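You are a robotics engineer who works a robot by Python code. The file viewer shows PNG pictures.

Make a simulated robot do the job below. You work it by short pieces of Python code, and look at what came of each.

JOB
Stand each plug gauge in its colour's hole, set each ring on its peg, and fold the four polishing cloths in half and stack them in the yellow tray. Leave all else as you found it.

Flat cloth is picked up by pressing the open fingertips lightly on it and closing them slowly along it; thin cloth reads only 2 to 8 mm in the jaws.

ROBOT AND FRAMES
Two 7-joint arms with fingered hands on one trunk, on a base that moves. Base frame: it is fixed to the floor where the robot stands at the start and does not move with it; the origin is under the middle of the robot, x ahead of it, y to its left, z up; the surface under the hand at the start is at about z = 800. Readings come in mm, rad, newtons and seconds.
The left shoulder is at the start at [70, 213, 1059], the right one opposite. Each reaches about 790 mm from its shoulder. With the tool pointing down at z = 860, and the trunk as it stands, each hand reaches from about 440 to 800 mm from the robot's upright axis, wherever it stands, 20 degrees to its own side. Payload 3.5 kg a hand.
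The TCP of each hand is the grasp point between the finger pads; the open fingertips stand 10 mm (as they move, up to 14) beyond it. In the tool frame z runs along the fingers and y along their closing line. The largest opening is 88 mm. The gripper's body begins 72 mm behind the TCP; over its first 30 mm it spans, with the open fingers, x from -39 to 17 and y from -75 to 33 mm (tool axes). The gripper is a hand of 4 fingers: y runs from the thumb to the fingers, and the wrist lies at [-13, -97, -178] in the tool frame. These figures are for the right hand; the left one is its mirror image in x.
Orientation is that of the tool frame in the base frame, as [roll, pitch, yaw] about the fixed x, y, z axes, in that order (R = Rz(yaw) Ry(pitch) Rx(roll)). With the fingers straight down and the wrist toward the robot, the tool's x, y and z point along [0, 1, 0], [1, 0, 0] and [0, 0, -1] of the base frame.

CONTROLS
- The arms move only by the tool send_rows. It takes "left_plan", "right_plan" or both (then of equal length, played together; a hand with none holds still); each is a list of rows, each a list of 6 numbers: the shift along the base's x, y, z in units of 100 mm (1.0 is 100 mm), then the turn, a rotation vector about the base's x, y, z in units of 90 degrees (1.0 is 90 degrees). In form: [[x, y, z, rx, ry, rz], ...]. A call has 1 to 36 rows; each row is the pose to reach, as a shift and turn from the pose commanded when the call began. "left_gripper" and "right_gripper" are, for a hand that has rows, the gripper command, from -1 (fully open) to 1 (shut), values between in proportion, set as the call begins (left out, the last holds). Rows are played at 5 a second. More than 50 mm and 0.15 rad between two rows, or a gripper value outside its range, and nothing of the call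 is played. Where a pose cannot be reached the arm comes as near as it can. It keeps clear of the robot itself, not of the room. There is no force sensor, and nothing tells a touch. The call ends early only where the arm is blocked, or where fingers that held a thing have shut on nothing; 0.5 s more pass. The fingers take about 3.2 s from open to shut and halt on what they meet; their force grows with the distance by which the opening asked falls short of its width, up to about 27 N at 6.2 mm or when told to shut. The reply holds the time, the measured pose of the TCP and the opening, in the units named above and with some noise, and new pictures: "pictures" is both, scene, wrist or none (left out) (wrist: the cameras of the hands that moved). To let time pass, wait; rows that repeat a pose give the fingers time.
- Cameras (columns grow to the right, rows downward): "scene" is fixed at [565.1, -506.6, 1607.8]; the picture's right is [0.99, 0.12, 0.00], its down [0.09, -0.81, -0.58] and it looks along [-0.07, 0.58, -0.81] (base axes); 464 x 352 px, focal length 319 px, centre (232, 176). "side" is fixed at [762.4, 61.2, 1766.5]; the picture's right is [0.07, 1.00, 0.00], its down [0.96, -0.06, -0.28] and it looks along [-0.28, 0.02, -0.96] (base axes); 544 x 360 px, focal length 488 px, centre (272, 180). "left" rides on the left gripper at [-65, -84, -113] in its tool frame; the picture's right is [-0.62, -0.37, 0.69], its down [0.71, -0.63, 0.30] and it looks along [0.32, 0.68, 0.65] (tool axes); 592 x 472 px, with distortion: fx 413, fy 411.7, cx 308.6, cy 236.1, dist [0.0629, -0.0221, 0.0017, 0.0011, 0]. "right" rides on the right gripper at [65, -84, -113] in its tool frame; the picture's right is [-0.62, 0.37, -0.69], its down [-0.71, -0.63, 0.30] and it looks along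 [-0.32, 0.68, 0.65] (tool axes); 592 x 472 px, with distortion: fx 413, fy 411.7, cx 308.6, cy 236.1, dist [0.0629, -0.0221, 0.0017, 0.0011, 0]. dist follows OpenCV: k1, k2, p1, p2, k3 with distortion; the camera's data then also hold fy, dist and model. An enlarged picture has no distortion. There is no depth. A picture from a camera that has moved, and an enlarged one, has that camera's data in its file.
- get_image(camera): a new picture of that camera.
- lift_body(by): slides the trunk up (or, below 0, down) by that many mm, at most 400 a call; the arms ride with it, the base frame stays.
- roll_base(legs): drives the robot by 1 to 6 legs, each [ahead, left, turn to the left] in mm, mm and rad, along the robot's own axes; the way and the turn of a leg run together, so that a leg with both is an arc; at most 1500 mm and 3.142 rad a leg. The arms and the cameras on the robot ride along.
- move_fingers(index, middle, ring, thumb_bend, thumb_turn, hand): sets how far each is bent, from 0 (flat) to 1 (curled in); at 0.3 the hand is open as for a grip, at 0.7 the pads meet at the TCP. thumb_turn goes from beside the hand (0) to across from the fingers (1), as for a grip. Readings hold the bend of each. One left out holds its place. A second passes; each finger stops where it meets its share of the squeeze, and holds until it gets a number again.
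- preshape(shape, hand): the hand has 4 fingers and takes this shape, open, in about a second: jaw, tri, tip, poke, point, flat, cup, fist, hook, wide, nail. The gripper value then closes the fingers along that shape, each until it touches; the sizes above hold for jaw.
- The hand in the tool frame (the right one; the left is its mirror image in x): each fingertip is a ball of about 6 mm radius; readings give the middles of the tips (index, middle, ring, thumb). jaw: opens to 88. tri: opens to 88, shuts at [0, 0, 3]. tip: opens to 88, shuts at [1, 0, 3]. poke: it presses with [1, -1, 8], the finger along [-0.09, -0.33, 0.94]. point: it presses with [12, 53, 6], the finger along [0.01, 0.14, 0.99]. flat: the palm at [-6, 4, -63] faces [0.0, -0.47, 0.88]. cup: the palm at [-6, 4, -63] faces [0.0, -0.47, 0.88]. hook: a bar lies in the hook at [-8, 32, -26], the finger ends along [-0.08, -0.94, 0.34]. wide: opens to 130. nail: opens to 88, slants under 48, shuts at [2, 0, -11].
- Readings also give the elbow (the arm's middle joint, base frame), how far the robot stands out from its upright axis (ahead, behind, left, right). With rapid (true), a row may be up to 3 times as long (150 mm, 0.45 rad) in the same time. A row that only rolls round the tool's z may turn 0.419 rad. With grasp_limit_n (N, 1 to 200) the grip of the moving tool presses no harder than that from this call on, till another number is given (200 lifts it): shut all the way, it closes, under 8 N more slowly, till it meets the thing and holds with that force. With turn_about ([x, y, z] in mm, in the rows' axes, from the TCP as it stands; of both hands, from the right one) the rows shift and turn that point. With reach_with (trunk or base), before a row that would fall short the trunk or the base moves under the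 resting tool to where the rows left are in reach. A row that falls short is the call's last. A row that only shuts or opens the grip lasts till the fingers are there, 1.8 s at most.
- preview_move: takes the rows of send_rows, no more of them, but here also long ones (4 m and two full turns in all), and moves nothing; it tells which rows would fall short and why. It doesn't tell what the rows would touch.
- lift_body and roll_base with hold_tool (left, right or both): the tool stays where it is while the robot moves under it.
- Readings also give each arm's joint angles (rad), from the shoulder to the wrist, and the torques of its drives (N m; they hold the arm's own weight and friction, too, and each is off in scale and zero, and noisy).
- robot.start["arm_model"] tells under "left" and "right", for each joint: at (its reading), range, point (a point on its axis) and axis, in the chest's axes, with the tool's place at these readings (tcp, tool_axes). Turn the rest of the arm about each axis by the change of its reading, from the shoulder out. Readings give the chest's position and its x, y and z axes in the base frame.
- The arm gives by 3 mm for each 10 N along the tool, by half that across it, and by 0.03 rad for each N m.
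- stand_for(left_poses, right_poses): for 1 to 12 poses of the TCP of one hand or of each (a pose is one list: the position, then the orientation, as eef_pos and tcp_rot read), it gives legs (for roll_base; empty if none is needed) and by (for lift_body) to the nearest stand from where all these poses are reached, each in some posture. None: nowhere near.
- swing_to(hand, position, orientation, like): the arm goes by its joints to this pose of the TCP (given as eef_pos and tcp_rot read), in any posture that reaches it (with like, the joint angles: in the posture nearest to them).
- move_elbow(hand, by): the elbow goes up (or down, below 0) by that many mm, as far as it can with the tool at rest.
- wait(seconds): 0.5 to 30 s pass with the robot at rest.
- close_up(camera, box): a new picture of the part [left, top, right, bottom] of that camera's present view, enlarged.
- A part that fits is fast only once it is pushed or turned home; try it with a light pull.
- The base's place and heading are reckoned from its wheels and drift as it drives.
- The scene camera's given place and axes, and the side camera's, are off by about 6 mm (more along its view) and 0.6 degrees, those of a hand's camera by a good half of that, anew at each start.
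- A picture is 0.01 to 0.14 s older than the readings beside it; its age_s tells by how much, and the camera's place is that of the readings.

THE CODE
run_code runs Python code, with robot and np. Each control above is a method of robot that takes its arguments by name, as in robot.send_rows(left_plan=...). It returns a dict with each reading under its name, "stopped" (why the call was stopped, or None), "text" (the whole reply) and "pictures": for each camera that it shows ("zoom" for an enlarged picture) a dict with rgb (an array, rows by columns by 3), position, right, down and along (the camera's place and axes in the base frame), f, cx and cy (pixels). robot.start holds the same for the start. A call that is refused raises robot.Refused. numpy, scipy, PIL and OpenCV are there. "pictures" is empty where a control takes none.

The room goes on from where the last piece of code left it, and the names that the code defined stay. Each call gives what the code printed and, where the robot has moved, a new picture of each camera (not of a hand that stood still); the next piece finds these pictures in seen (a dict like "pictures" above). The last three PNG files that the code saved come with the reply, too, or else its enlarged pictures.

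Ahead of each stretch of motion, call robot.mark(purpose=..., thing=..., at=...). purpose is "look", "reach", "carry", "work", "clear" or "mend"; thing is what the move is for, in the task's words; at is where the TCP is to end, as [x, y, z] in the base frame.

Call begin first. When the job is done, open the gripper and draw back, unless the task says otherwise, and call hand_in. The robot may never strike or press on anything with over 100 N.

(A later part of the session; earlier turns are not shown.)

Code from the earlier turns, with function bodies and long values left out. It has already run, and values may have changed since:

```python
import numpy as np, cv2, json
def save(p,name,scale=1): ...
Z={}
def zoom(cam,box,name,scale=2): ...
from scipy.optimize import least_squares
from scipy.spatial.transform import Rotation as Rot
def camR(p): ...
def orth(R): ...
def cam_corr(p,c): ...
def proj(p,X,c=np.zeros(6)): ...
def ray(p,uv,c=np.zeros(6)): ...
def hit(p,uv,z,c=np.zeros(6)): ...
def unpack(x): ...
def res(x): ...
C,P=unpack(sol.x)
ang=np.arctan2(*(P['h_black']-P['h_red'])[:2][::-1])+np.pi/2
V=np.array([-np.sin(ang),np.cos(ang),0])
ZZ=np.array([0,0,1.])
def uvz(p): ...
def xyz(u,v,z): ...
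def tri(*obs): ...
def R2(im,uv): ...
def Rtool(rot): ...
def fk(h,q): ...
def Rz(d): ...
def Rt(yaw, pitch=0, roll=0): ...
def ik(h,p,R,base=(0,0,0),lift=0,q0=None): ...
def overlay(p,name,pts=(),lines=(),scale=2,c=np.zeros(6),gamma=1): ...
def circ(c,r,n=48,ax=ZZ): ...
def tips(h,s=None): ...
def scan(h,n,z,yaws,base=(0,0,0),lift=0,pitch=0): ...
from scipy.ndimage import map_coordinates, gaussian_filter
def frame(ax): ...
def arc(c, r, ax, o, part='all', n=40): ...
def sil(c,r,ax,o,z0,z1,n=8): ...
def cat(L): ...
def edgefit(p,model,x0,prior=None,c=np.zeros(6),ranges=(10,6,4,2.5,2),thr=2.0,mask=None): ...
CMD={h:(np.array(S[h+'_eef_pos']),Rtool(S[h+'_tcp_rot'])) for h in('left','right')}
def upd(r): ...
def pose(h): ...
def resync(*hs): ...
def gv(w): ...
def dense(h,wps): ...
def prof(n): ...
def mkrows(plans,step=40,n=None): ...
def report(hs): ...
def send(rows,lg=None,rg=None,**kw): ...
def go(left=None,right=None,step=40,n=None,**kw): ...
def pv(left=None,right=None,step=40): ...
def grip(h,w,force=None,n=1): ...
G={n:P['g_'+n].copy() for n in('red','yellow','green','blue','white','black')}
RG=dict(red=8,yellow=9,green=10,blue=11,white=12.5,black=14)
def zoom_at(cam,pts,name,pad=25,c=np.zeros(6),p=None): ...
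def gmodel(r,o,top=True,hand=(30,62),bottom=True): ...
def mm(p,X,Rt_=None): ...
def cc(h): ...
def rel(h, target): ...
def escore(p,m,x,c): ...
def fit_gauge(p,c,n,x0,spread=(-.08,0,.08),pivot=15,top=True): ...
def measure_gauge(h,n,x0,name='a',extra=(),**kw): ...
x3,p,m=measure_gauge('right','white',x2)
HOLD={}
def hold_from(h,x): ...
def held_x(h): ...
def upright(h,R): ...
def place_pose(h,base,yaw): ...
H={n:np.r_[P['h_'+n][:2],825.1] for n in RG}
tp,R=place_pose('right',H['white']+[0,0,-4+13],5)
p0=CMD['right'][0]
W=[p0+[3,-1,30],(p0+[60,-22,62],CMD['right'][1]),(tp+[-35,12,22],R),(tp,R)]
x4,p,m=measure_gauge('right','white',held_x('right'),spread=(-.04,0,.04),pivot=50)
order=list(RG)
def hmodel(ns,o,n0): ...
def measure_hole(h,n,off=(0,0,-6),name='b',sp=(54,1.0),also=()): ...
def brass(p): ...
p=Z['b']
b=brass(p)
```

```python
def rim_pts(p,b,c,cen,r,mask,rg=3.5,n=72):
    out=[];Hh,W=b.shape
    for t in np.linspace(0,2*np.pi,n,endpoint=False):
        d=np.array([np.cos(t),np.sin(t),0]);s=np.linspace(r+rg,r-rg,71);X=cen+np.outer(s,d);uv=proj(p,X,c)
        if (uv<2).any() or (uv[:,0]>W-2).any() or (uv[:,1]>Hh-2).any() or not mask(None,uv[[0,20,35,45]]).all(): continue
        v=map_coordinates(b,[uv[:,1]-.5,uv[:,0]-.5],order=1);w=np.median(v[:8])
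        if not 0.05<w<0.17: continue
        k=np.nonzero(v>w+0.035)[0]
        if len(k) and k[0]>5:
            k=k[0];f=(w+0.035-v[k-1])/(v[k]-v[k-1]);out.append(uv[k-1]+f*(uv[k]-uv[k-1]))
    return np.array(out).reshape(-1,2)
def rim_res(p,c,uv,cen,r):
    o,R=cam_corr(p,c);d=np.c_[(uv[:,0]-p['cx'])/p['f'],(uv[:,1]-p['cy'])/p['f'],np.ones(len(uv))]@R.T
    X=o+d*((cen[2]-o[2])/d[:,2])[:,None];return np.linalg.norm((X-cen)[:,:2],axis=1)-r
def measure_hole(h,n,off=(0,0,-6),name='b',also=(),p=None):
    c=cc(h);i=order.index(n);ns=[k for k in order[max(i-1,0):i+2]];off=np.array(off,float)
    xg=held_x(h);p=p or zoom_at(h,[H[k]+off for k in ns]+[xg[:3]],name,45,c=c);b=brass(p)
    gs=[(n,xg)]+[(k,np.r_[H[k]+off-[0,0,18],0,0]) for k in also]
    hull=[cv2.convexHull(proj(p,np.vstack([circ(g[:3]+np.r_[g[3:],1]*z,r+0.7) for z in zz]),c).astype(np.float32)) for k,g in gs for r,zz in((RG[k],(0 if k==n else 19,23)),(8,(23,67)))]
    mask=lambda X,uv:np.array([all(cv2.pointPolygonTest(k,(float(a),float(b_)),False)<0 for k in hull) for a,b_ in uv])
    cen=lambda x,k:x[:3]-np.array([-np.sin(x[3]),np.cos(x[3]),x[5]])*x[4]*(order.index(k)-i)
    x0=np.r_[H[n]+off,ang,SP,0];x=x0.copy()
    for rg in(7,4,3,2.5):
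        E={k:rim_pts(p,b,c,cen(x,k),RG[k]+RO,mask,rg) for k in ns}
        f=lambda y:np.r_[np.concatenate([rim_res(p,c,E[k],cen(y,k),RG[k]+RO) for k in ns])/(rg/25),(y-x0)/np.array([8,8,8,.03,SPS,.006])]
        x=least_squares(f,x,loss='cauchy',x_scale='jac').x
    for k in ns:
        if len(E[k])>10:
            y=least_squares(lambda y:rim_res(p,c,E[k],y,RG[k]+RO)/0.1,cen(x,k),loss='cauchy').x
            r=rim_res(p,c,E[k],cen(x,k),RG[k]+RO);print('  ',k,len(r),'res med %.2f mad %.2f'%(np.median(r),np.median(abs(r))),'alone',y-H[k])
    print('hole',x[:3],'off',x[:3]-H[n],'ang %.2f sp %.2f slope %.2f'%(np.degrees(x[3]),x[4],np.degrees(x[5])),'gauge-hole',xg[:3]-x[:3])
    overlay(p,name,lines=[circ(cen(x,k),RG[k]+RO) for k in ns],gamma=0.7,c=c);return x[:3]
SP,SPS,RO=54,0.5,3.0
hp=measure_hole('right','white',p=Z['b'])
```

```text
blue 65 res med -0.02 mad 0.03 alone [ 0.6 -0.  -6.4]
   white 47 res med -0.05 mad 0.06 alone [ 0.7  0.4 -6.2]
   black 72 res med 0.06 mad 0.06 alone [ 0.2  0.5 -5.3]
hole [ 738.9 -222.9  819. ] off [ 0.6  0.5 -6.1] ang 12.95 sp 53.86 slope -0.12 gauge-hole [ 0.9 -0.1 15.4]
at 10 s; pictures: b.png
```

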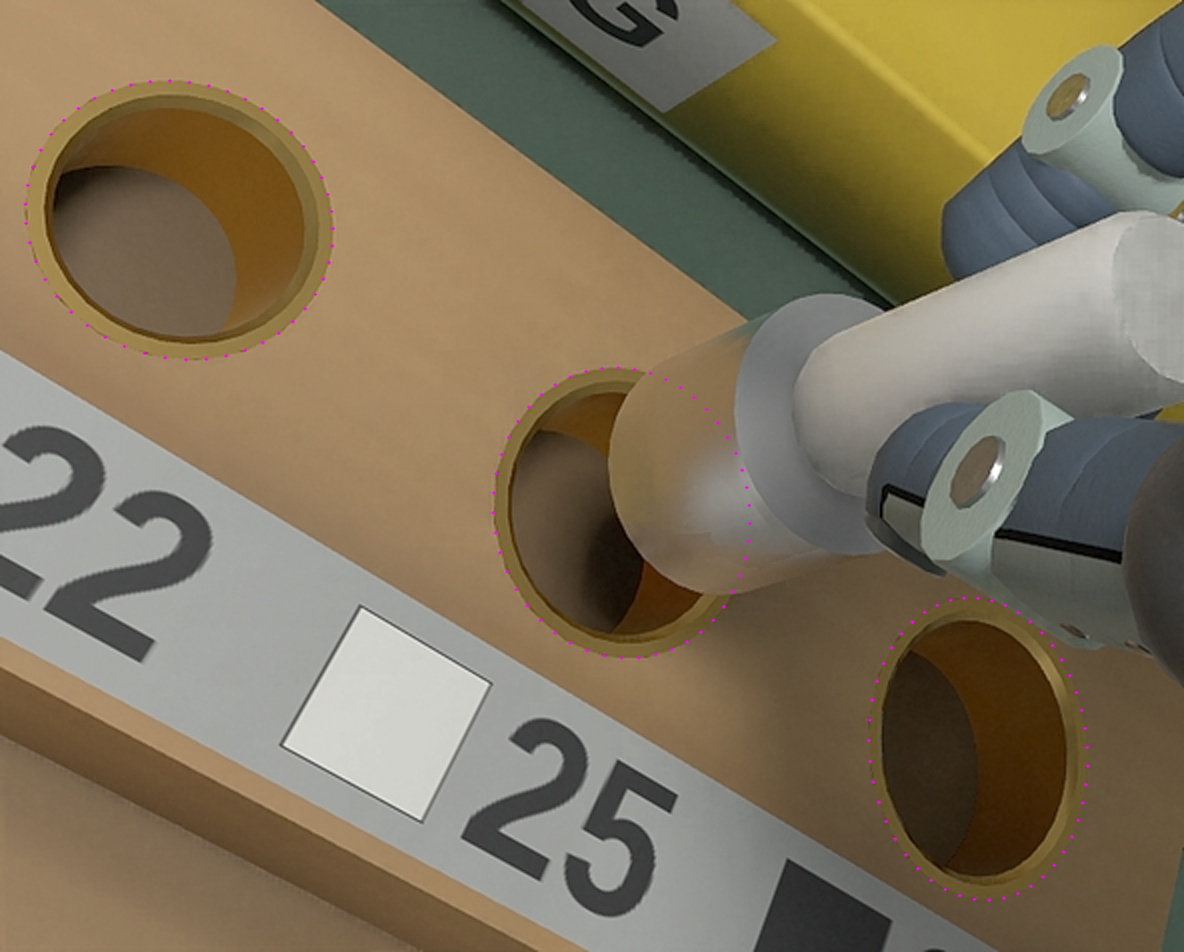

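```python
p=Z['b'];c=cc('right');cb=hp+V*53.86
uv=np.array([(236,280),(222,220),(180,180),(120,166),(228,325)])/2
d=least_squares(lambda d:rim_res(p,c,uv,cb-ZZ*d[0],11.5),[18.]);print('depth',d.x,d.fun)
DEPTH=float(d.x[0])
def insert(h,hp,depth):
    pos,R=pose(h);Rn=upright(h,R);dR=Rn@R.T
    t=lambda dz:(rel(h,hp+ZZ*dz-Rn@HOLD[h][0]),dR@CMD[h][1])
    z0=held_x(h)[2]-hp[2];zs=[(z0+4)/2,4,0,-4,-9,-14,-depth]
    rows=[np.r_[(t(z)[0]-CMD[h][0])/100,Rot.from_matrix(dR).as_rotvec()/(np.pi/2)] for z in zs]
    return send({h:np.array(rows)})
assert 15<DEPTH<22
insert('right',hp,DEPTH)
x5,p,m=measure_gauge('right','white',held_x('right'),spread=(0,),pivot=50);print('gauge-hole',x5[:3]-hp)
```

```text
depth [17.6] [-0.2  0.1  0.2 -0.3  0.2]
t 12.0 rows 7 stopped None
right pos [ 734.8 -224.2  852.8] err [-0.3  0.5  0.6] rot err [ 0.3 -0.1  0. ] w 6.8 q [1.85, 0.27, 0.67, 0.79, 0.47, -0.33, -0.73]
white base [ 738.5 -223.1  801.8] tilt deg [-0.4  0.5] (100, 136, 0.25) score 10.4 | in tool [-0.4  1.3 51.2] axis [1.9 2.4]
gauge-hole [ -0.4  -0.2 -17.3]
at 12 s; pictures: scene, right, side, a.png
```

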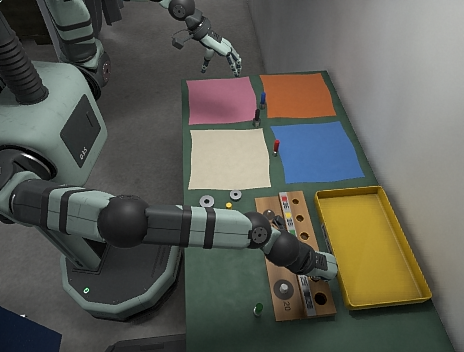

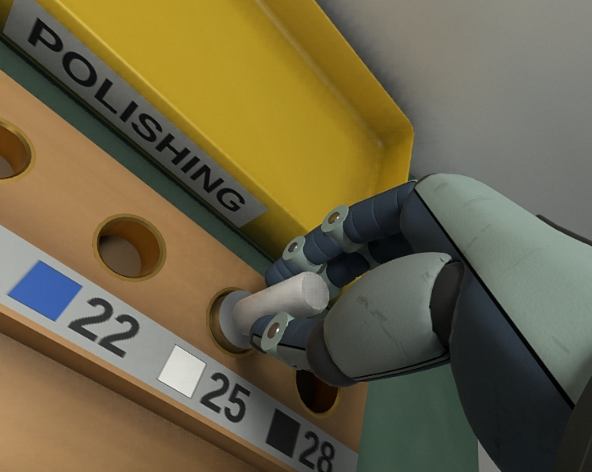

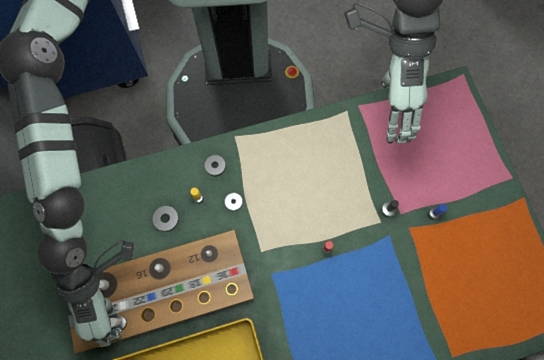

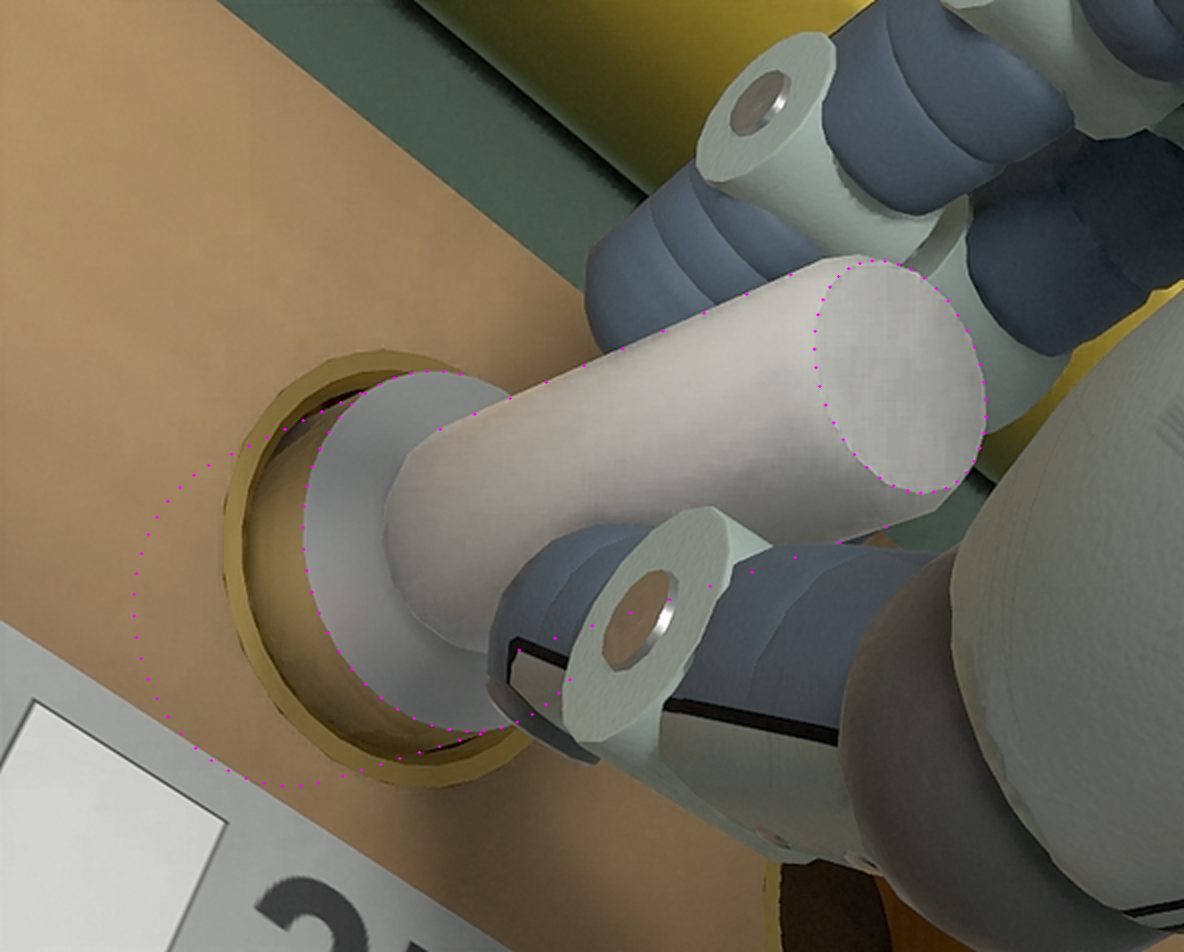

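```python
DEPTH=18.0
GC={'right':np.array([1.0,2.8,0])}
def release_to(h,wps,w=38,step=40,**kw):
    grip(h,w)
    return go(**{h:wps},step=step,**kw)
robot.mark(purpose='clear',thing='white plug gauge',at=(CMD['right'][0]+[0,0,45]).tolist())
grip('right',38)
R=Rt(0);p0=CMD['right'][0];tp=np.r_[G['green'][:2],890]-R@GC['right']
robot.mark(purpose='reach',thing='green plug gauge',at=[*tp[:2],847])
go(right=[(p0+[0,0,30],CMD['right'][1]),(p0+[-22,-16,52],CMD['right'][1]),(tp+[25,18,12],R),(tp,R)])
x,p,m=measure_gauge('right','green',np.r_[G['green'][:2],795,0,0],spread=(0,))
```

```text
t 13.6 rows 1 stopped None
right pos [ 733.8 -224.6  853.1] err [-1.3  0.1  0.9] rot err [ 0.4 -0.1  0. ] w 37.8 q [1.85, 0.27, 0.67, 0.79, 0.47, -0.33, -0.73]
[[8.4, 24.9, 3.6], [-8.2, 24.5, 3.0], [-21.1, -6.0, -47.1], [-0.5, -24.9, 1.8]] [0.52, 0.53, 0.95, 0.51, 1.0]
t 16.2 rows 8 stopped None
right pos [ 602.4 -322.6  890.4] err [-1.  -0.5  0.4] rot err [0.2 0.1 0.1] w 38.0 q [2.29, 0.76, 0.6, 1.57, 0.65, -0.06, -0.76]
green base [ 605.7 -321.9  794.1] tilt deg [0.3 0. ] (135, 136, 0.24) score 12.8 | in tool [ 0.3  3.5 96.3] axis [0.2 0.2]
at 16 s; pictures: scene, right, side, a.png
```

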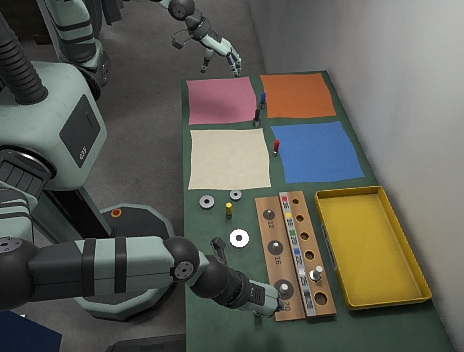

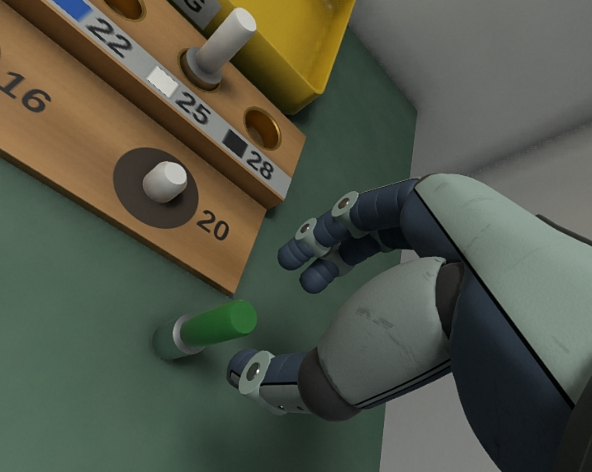

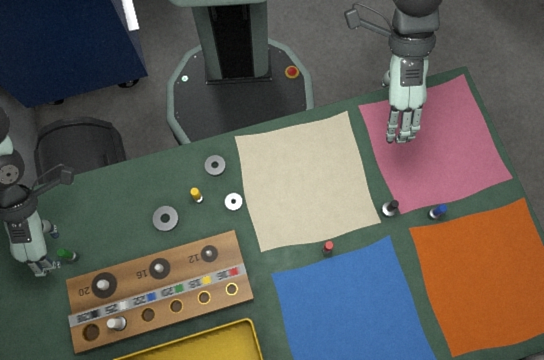

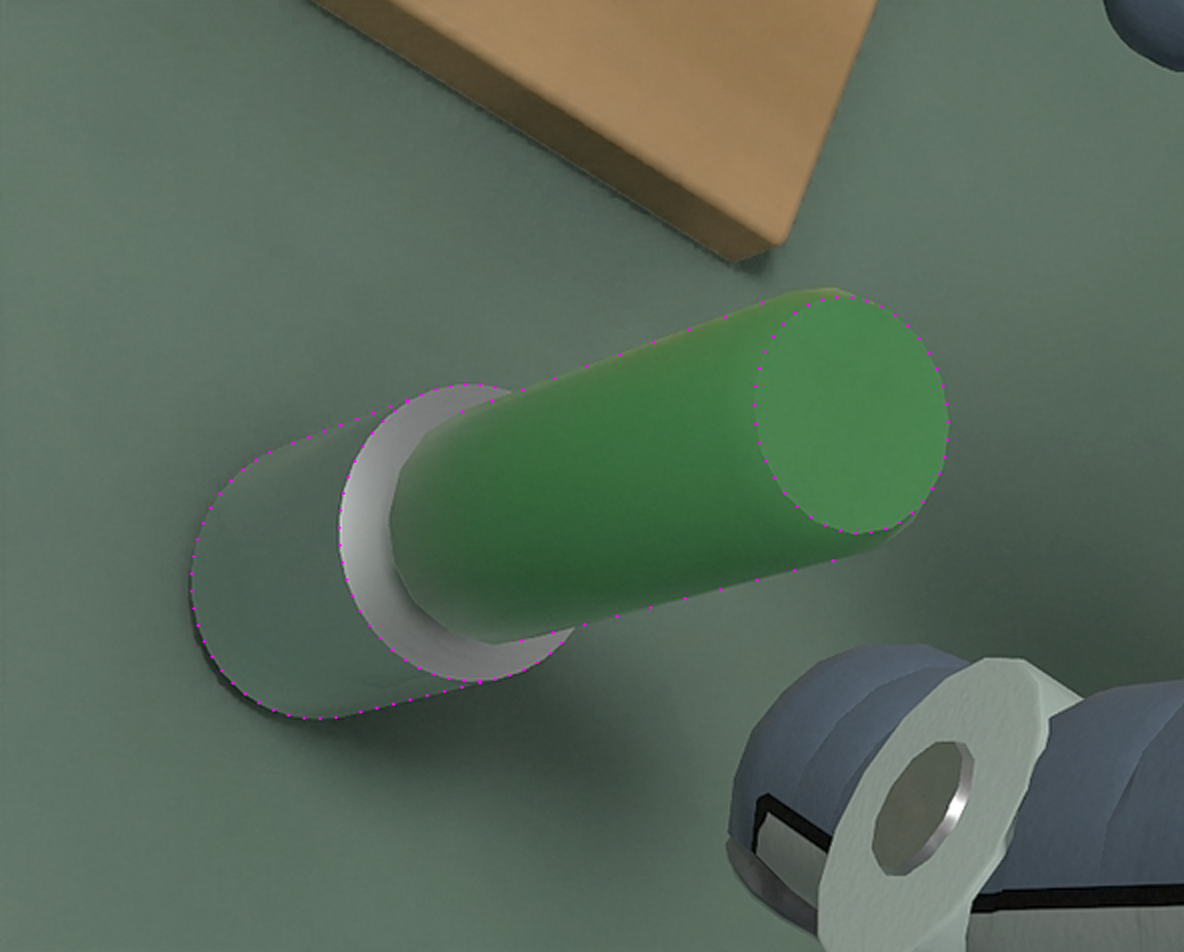

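```python
def take(h,n,x):
    R=pose(h)[1];tgt=x[:3]+np.r_[x[3:],1]*51.5-R@GC[h]
    go(**{h:[rel(h,tgt)]},step=20)
    grip(h,0,force=7.5)
    x,p,m=measure_gauge(h,n,x,spread=(-.06,0,.06));hold_from(h,x);return x
x=take('right','green',x)
```

```text
t 17.4 rows 4 stopped None
right pos [ 603.1 -322.3  845.8] err [-1.   0.1  0.6] rot err [ 0.2 -0.   0.1] w 38.0 q [2.19, 0.76, 0.58, 1.57, 0.56, 0.01, -0.76]
t 19.5 rows 1 stopped None
right pos [ 603.2 -322.2  846. ] err [-0.9  0.2  0.8] rot err [ 0.2 -0.   0.1] w 7.0 q [2.2, 0.76, 0.58, 1.57, 0.56, 0.01, -0.76]
[[7.7, 7.8, 4.3], [-7.8, 8.4, 3.4], [-20.5, -6.4, -49.6], [1.3, -14.3, 3.5]] [0.67, 0.68, 0.98, 0.64, 1.0]
green base [ 605.3 -322.2  794.7] tilt deg [-2.1 -0.1] (123, 136, 0.24) score 11.5 | in tool [-0.2  2.  51.3] axis [ 0.1 -2.1]
at 20 s; pictures: scene, right, side, a.png
```

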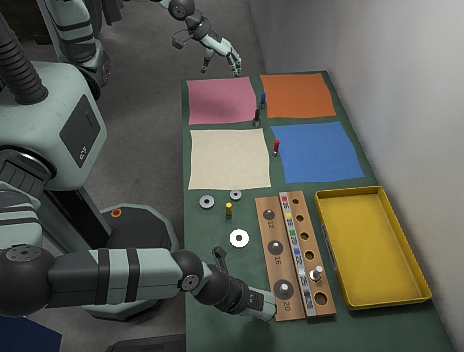

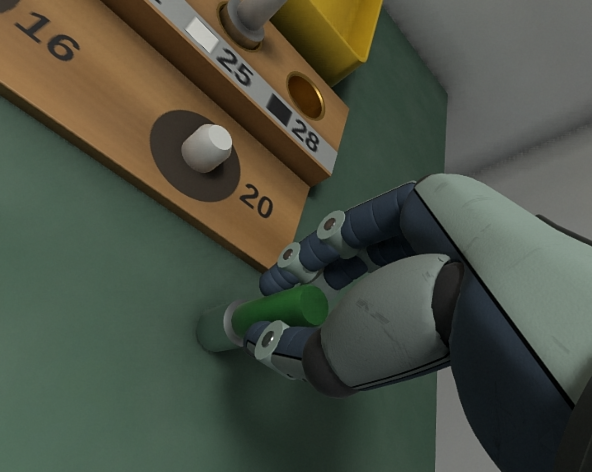

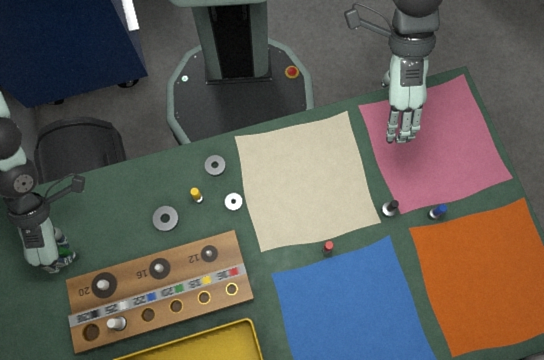

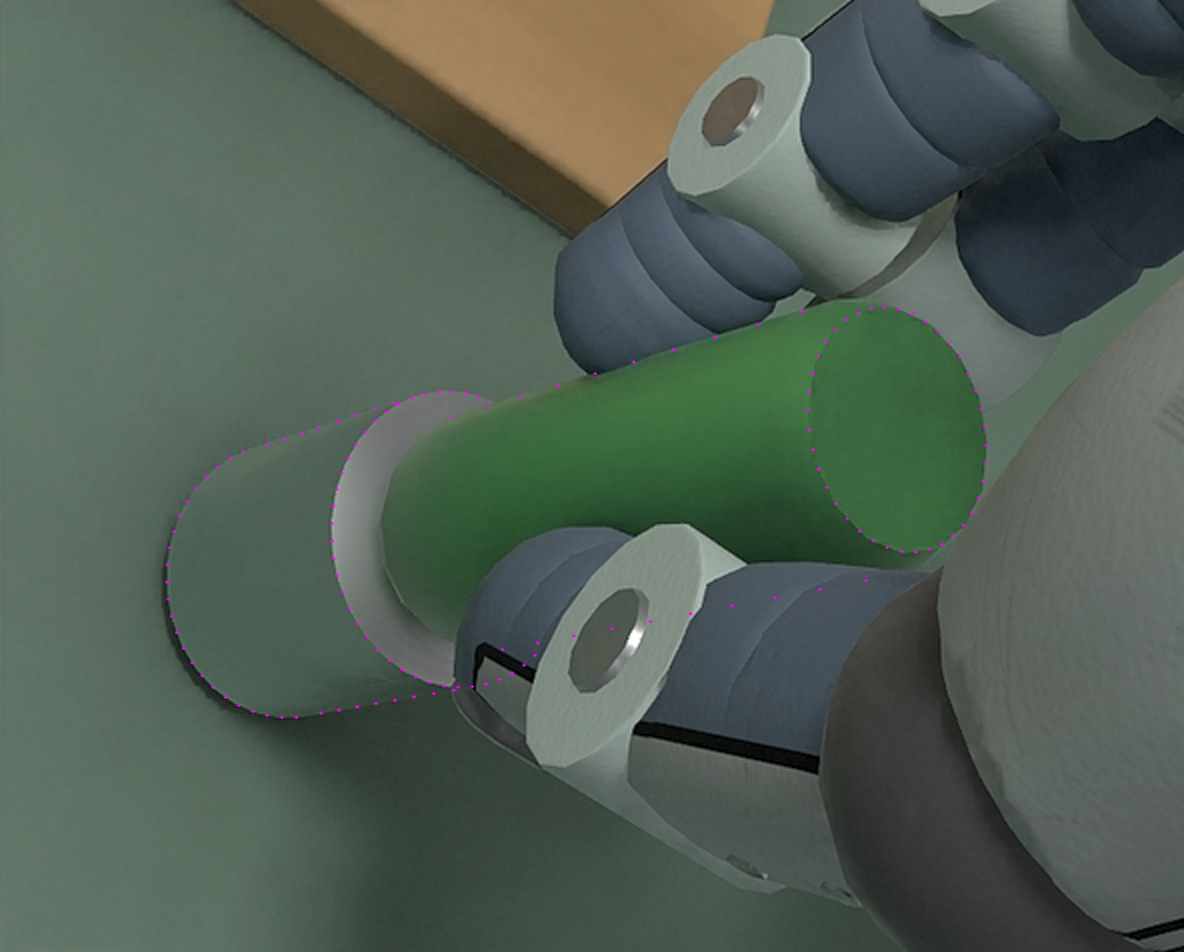

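```python
tp,R=place_pose('right',H['green']+[0.5,0.3,-6+13],8)
p0=CMD['right'][0]
robot.mark(purpose='carry',thing='green plug gauge',at=(tp-[0,0,31]).tolist())
go(right=[p0+[1,3,30],(p0+[15,55,58],CMD['right'][1]),(tp+[-25,-25,20],R),(tp,R)],step=38)
x,p,m=measure_gauge('right','green',held_x('right'),spread=(-.03,0,.03),pivot=50);hold_from('right',x)
hp=measure_hole('right','green')
```

```text
t 22.0 rows 10 stopped None
right pos [ 714.4 -115.8  884.9] err [-0.3  1.8  1.4] rot err [0.1 0.  0.2] w 6.6 q [1.92, 0.04, 0.69, 0.75, 0.63, -0.43, -0.65]
green base [ 714.4 -116.6  833. ] tilt deg [-0.3  0.3] (120, 136, 0.25) score 11.1 | in tool [-0.9  1.8 51.9] axis [ 0.5 -2.4]
   yellow 72 res med -0.01 mad 0.02 alone [ 0.1  0.3 -4.9]
   green 45 res med -0.06 mad 0.06 alone [ 0.4  0.3 -5.5]
   blue 54 res med 0.07 mad 0.08 alone [-0.3  1.2 -4.1]
hole [ 714.5 -117.5  820.1] off [ 0.1  0.5 -5. ] ang 13.01 sp 53.76 slope 0.18 gauge-hole [-0.   0.9 12.9]
at 22 s; pictures: scene, right, side, a.png, b.png
```

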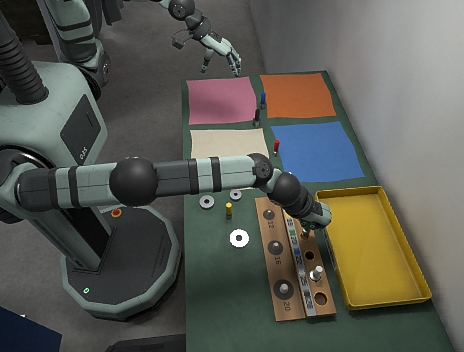

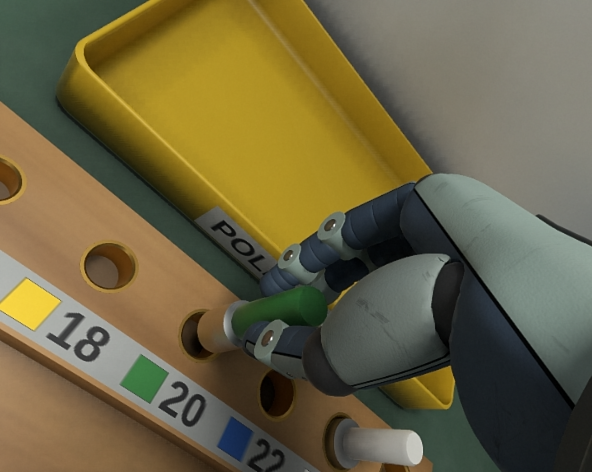

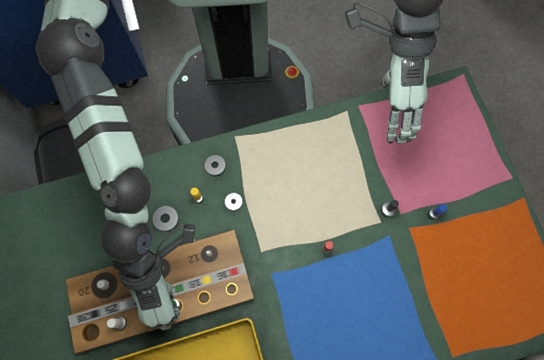

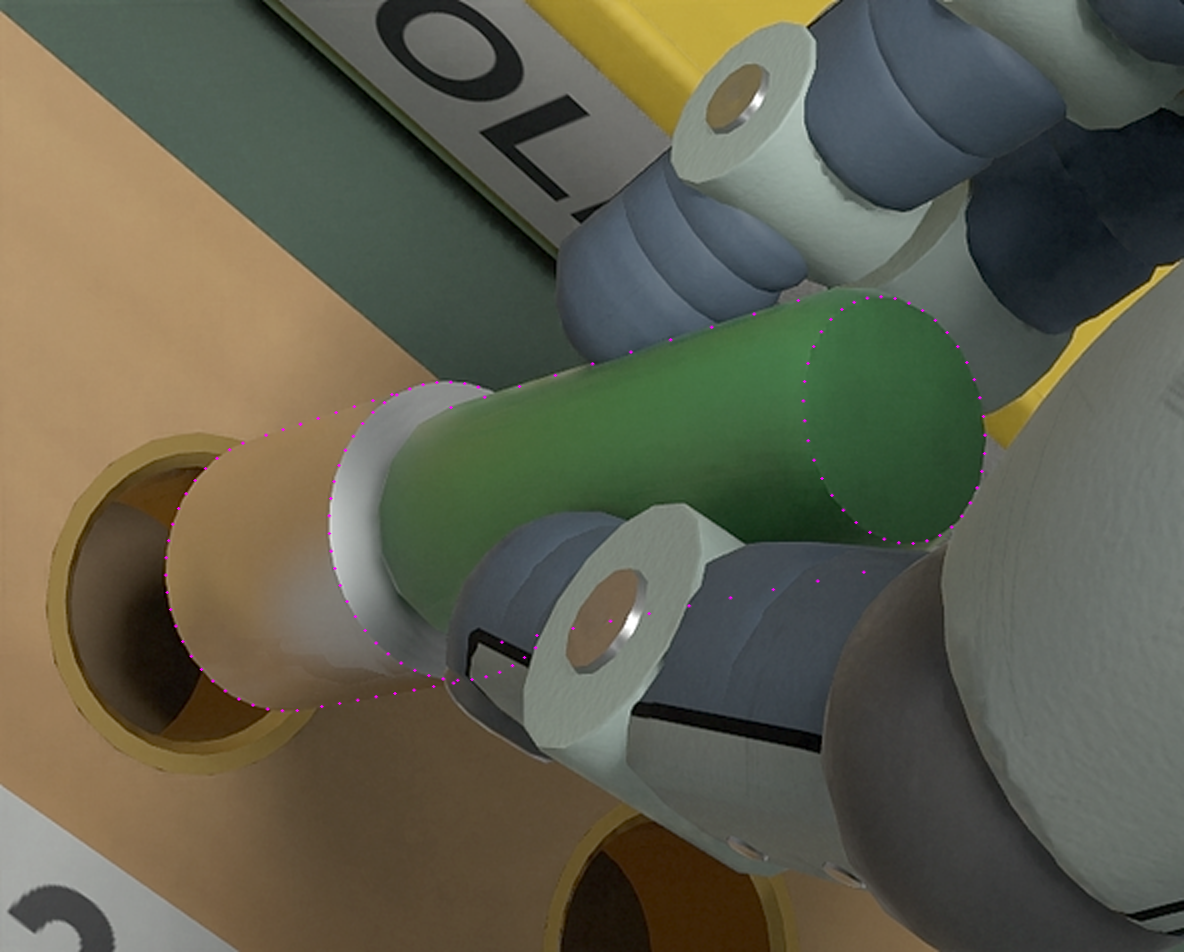

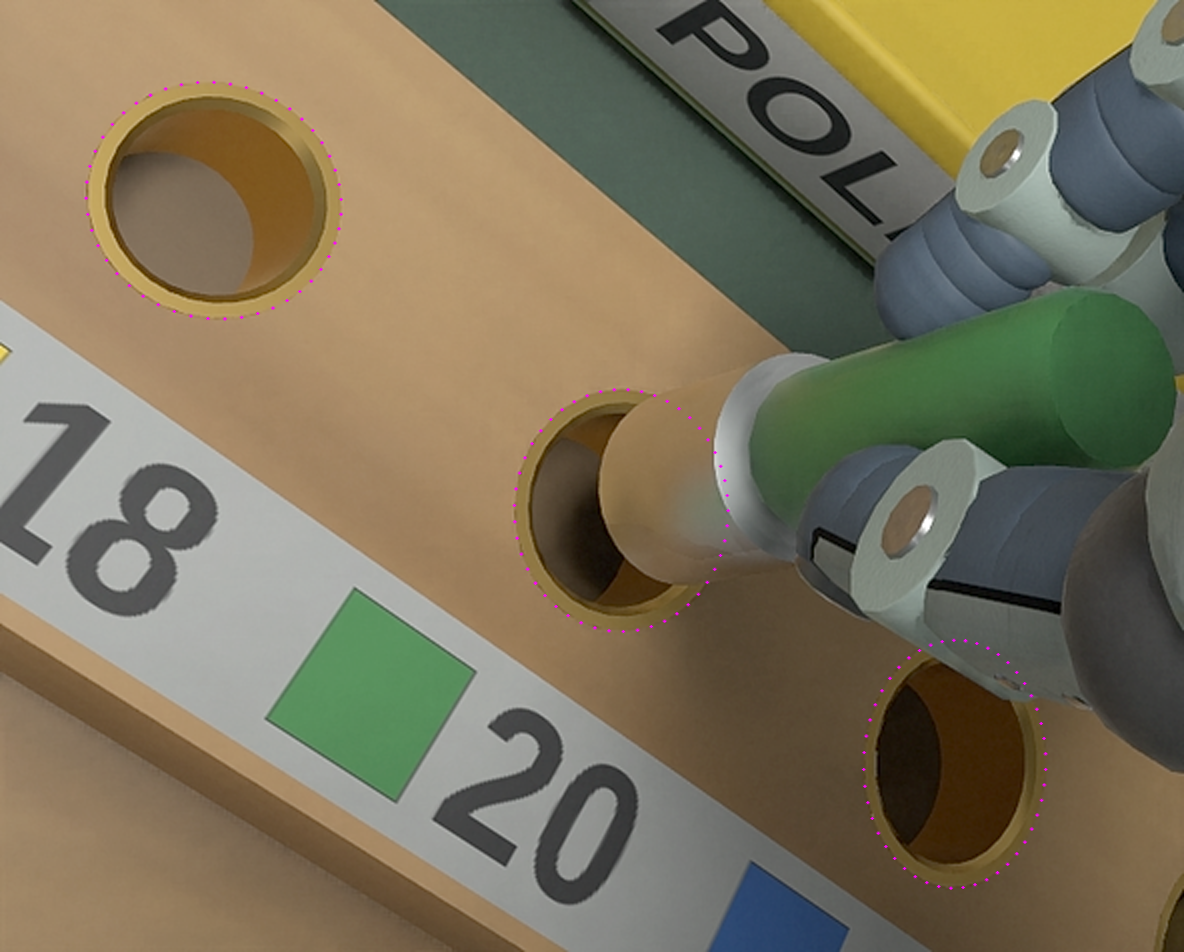

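```python
r=robot.get_image(camera='right');print(r.keys());print(r['text'][:300])
for i in range(3):
    q=robot.get_image(camera='right')['pictures']['right'];print(q['position'],Z['b']['position'],pose('right')[0]+pose('right')[1]@np.array([65,-84,-113]))
```

```text
dict_keys(['stopped', 'text', 'taken', 'pictures'])
taken
[ 626.3  -62.8 1001.1] [ 626.3  -62.8 1001.1] [ 626.2  -63.2 1001.1]
[ 626.3  -62.8 1001.1] [ 626.3  -62.8 1001.1] [ 626.2  -63.2 1001.1]
[ 626.3  -62.8 1001.1] [ 626.3  -62.8 1001.1] [ 626.2  -63.2 1001.1]
at 22 s; pictures: none, as the robot has not moved
```

```python
ERR={'right':np.array([-0.7,0.2,0.6])}
def rel(h,target):
    e=pose(h)[0]-CMD[h][0];e=0.5*(e+ERR.get(h,e));return np.array(target)-e
insert('right',hp,DEPTH)
x5,p,m=measure_gauge('right','green',held_x('right'),spread=(0,),pivot=50);print('gauge-hole',x5[:3]-hp)
```

```text
t 24.4 rows 7 stopped None
right pos [ 714.  -118.1  853.3] err [-1.2 -0.1  0.3] rot err [-0.2 -0.4  0.1] w 7.9 q [1.87, 0.06, 0.69, 0.77, 0.6, -0.37, -0.64]
green base [ 714.1 -118.   801.6] tilt deg [ 0.1 -1. ] (97, 136, 0.25) score 9.3 | in tool [-0.1  1.9 51.6] axis [-0.9 -2. ]
gauge-hole [ -0.3  -0.5 -18.5]
at 24 s; pictures: scene, right, side, a.png
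```

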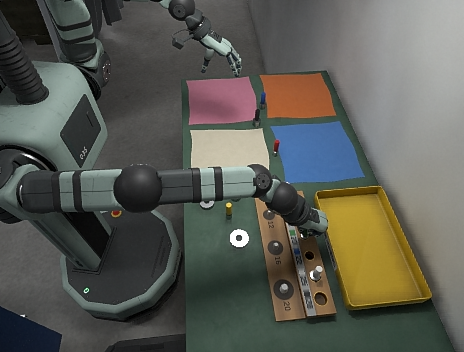

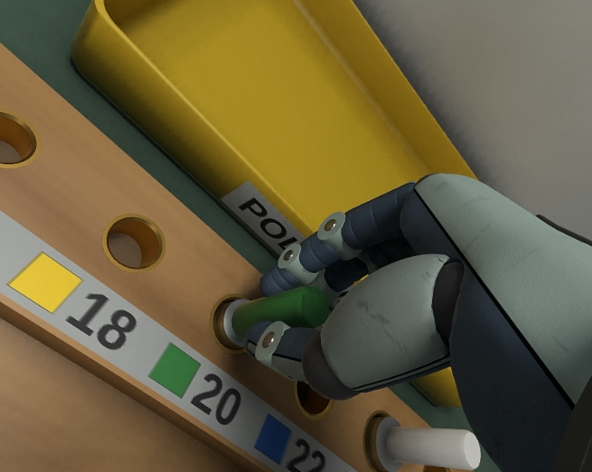

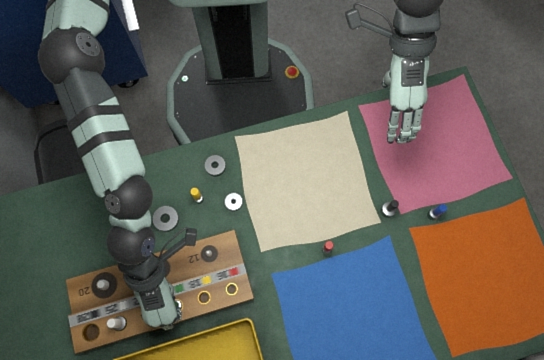

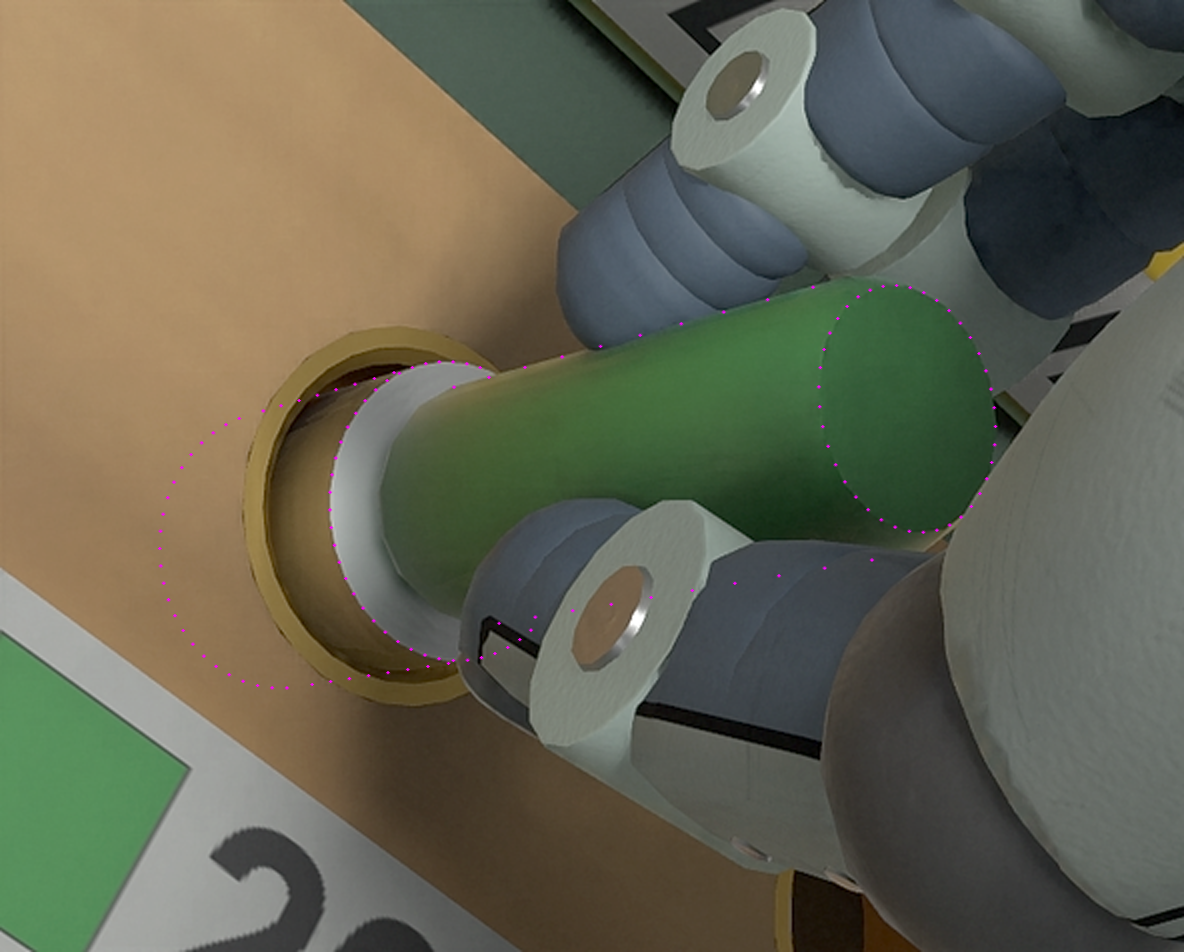

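```python
GC['right']=np.array([0.6,1.8,0]);ERR['right']=np.array([-1.0,0.1,0.5])
robot.mark(purpose='clear',thing='green plug gauge',at=(CMD['right'][0]+[0,0,45]).tolist())
grip('right',38)
R=Rt(12);p0=CMD['right'][0];tp=np.r_[G['yellow'][:2]+[0.3,0],890]-R@GC['right']
robot.mark(purpose='reach',thing='yellow plug gauge',at=[*tp[:2],847])
go(right=[(p0+[0,0,30],CMD['right'][1]),(p0+[-28,6,54],CMD['right'][1]),(tp+[35,-7,14],R),(tp,R)])
x,p,m=measure_gauge('right','yellow',np.r_[G['yellow'][:2],795.5,0,0],spread=(0,))
```

```text
t 26.0 rows 1 stopped None
right pos [ 713.6 -117.9  853.4] err [-1.6  0.1  0.4] rot err [-0.2 -0.3  0.2] w 37.2 q [1.87, 0.06, 0.69, 0.77, 0.6, -0.37, -0.64]
[[7.1, 25.4, 3.7], [-7.7, 24.9, 4.5], [-20.7, -5.9, -46.6], [0.4, -26.5, 2.9]] [0.53, 0.53, 0.95, 0.53, 1.0]
t 28.9 rows 9 stopped None
right pos [504.2 -73.4 890.3] err [-0.8  0.5  0.3] rot err [ 0.1  0.1 -0.1] w 37.1 q [2.29, 0.37, 0.92, 2.01, 0.84, 0.18, -0.2]
yellow base [506.3 -72.8 795. ] tilt deg [ 0.2 -0. ] (121, 124, 0.24) score 13.1 | in tool [-0.1  2.3 95.3] axis [0.1 0.1]
at 29 s; pictures: scene, right, side, a.png
```

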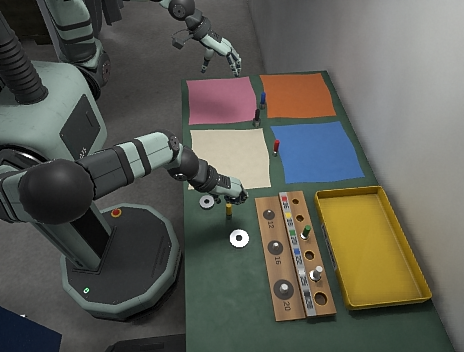

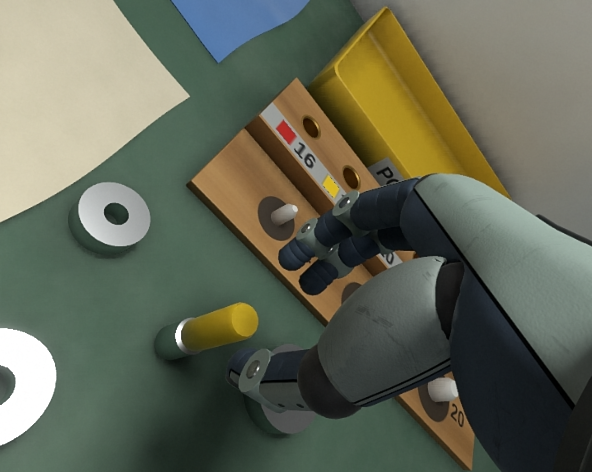

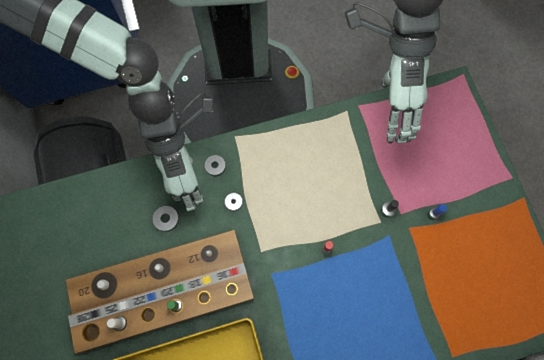

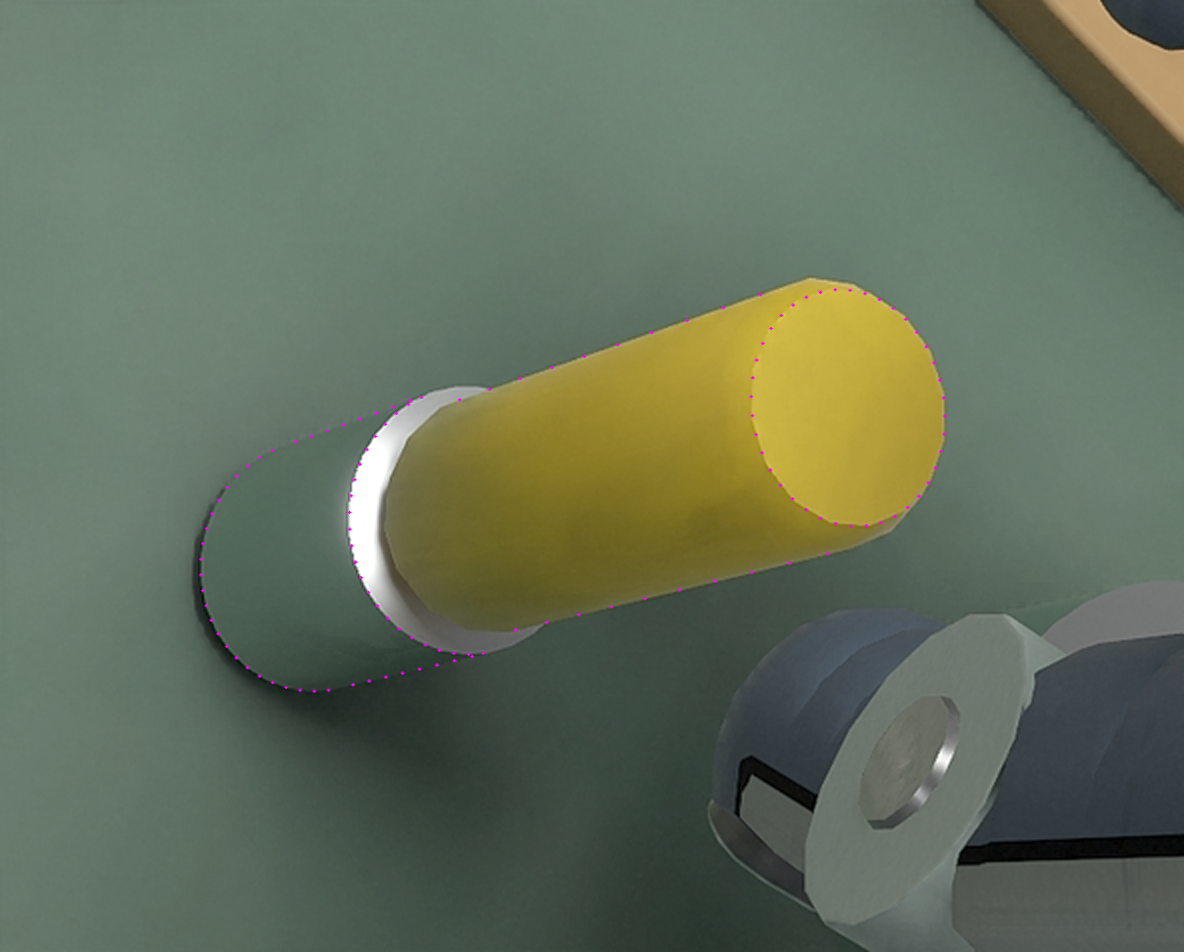

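```python
x=take('right','yellow',x)
```

```text
t 30.1 rows 4 stopped None
right pos [505.  -73.8 846.1] err [-0.7  0.3 -0. ] rot err [ 0.1  0.1 -0.1] w 37.1 q [2.19, 0.35, 0.87, 2.01, 0.78, 0.29, -0.21]
t 32.0 rows 1 stopped None
right pos [505.  -73.8 846.3] err [-0.7  0.3  0.2] rot err [ 0.1  0.1 -0.1] w 7.2 q [2.19, 0.35, 0.87, 2.01, 0.78, 0.29, -0.21]
[[7.2, 10.0, 3.8], [-8.1, 7.3, 4.4], [-20.1, -6.7, -49.7], [-0.5, -12.4, 3.1]] [0.65, 0.69, 0.98, 0.65, 1.0]
yellow base [505.6 -72.9 795.2] tilt deg [0.  0.8] (114, 124, 0.24) score 12.0 | in tool [ 0.6  0.9 51.1] axis [1.  0.1]
at 32 s; pictures: scene, right, side, a.png
```

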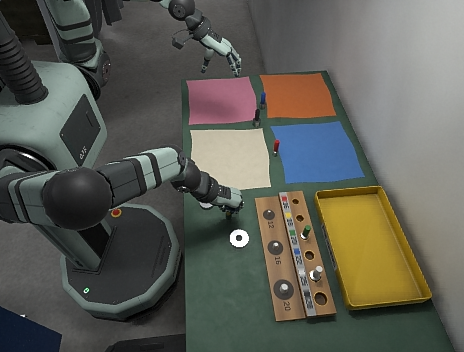

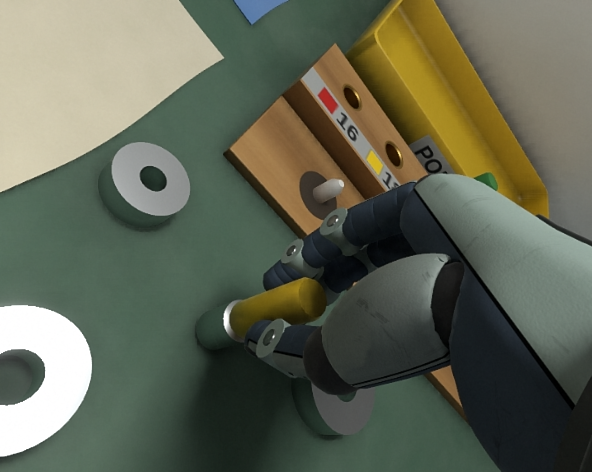

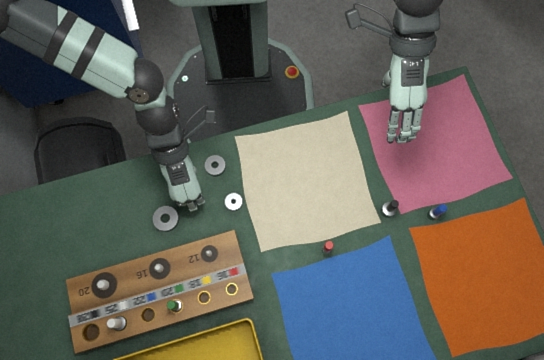

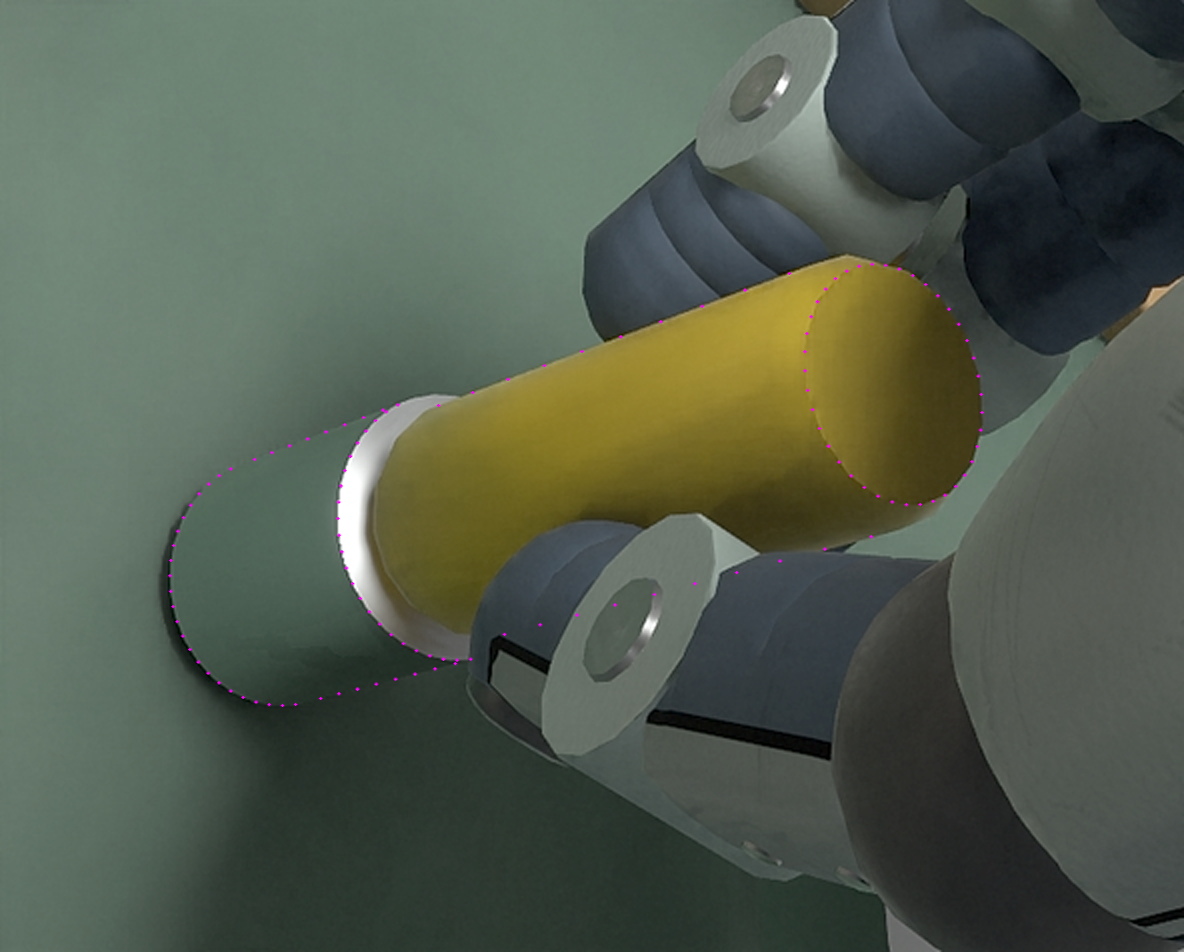

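```python
tp,R=place_pose('right',H['yellow']+[0.3,0.3,-5+13],12);tp=tp-ERR['right']
p0=CMD['right'][0]
robot.mark(purpose='carry',thing='yellow plug gauge',at=(tp-[0,0,31]).tolist())
go(right=[p0+[2,0,28],(p0+[55,4,56],CMD['right'][1]),(tp+[-30,0,16],R),(tp,R)],step=38)
x,p,m=measure_gauge('right','yellow',held_x('right'),spread=(-.03,0,.03),pivot=50);hold_from('right',x)
hp=measure_hole('right','yellow',off=(0,0,-5),also=['green'])
```

```text
t 34.3 rows 9 stopped None
right pos [702.3 -66.1 884.2] err [-0.6  0.7  0.5] rot err [ 0.1 -0.2 -0. ] w 8.1 q [1.94, 0.03, 0.77, 0.87, 0.62, -0.32, -0.63]
yellow base [702.3 -63.5 833.1] tilt deg [ 1.3 -1.5] (115, 124, 0.24) score 12.2 | in tool [ 1.6  0.2 51.1] axis [-0.6  1.3]
   red 72 res med -0.00 mad 0.02 alone [-0.4  0.5 -4.9]
   yellow 47 res med -0.04 mad 0.04 alone [ 0.1  0.3 -5.6]
   green 46 res med 0.07 mad 0.07 alone [-1.5  1.9 -3.1]
hole [702.1 -65.  819.9] off [-0.1  0.4 -5.2] ang 13.11 sp 53.64 slope 0.34 gauge-hole [ 0.1  1.4 13.2]
at 34 s; pictures: scene, right, side, a.png, b.png
```

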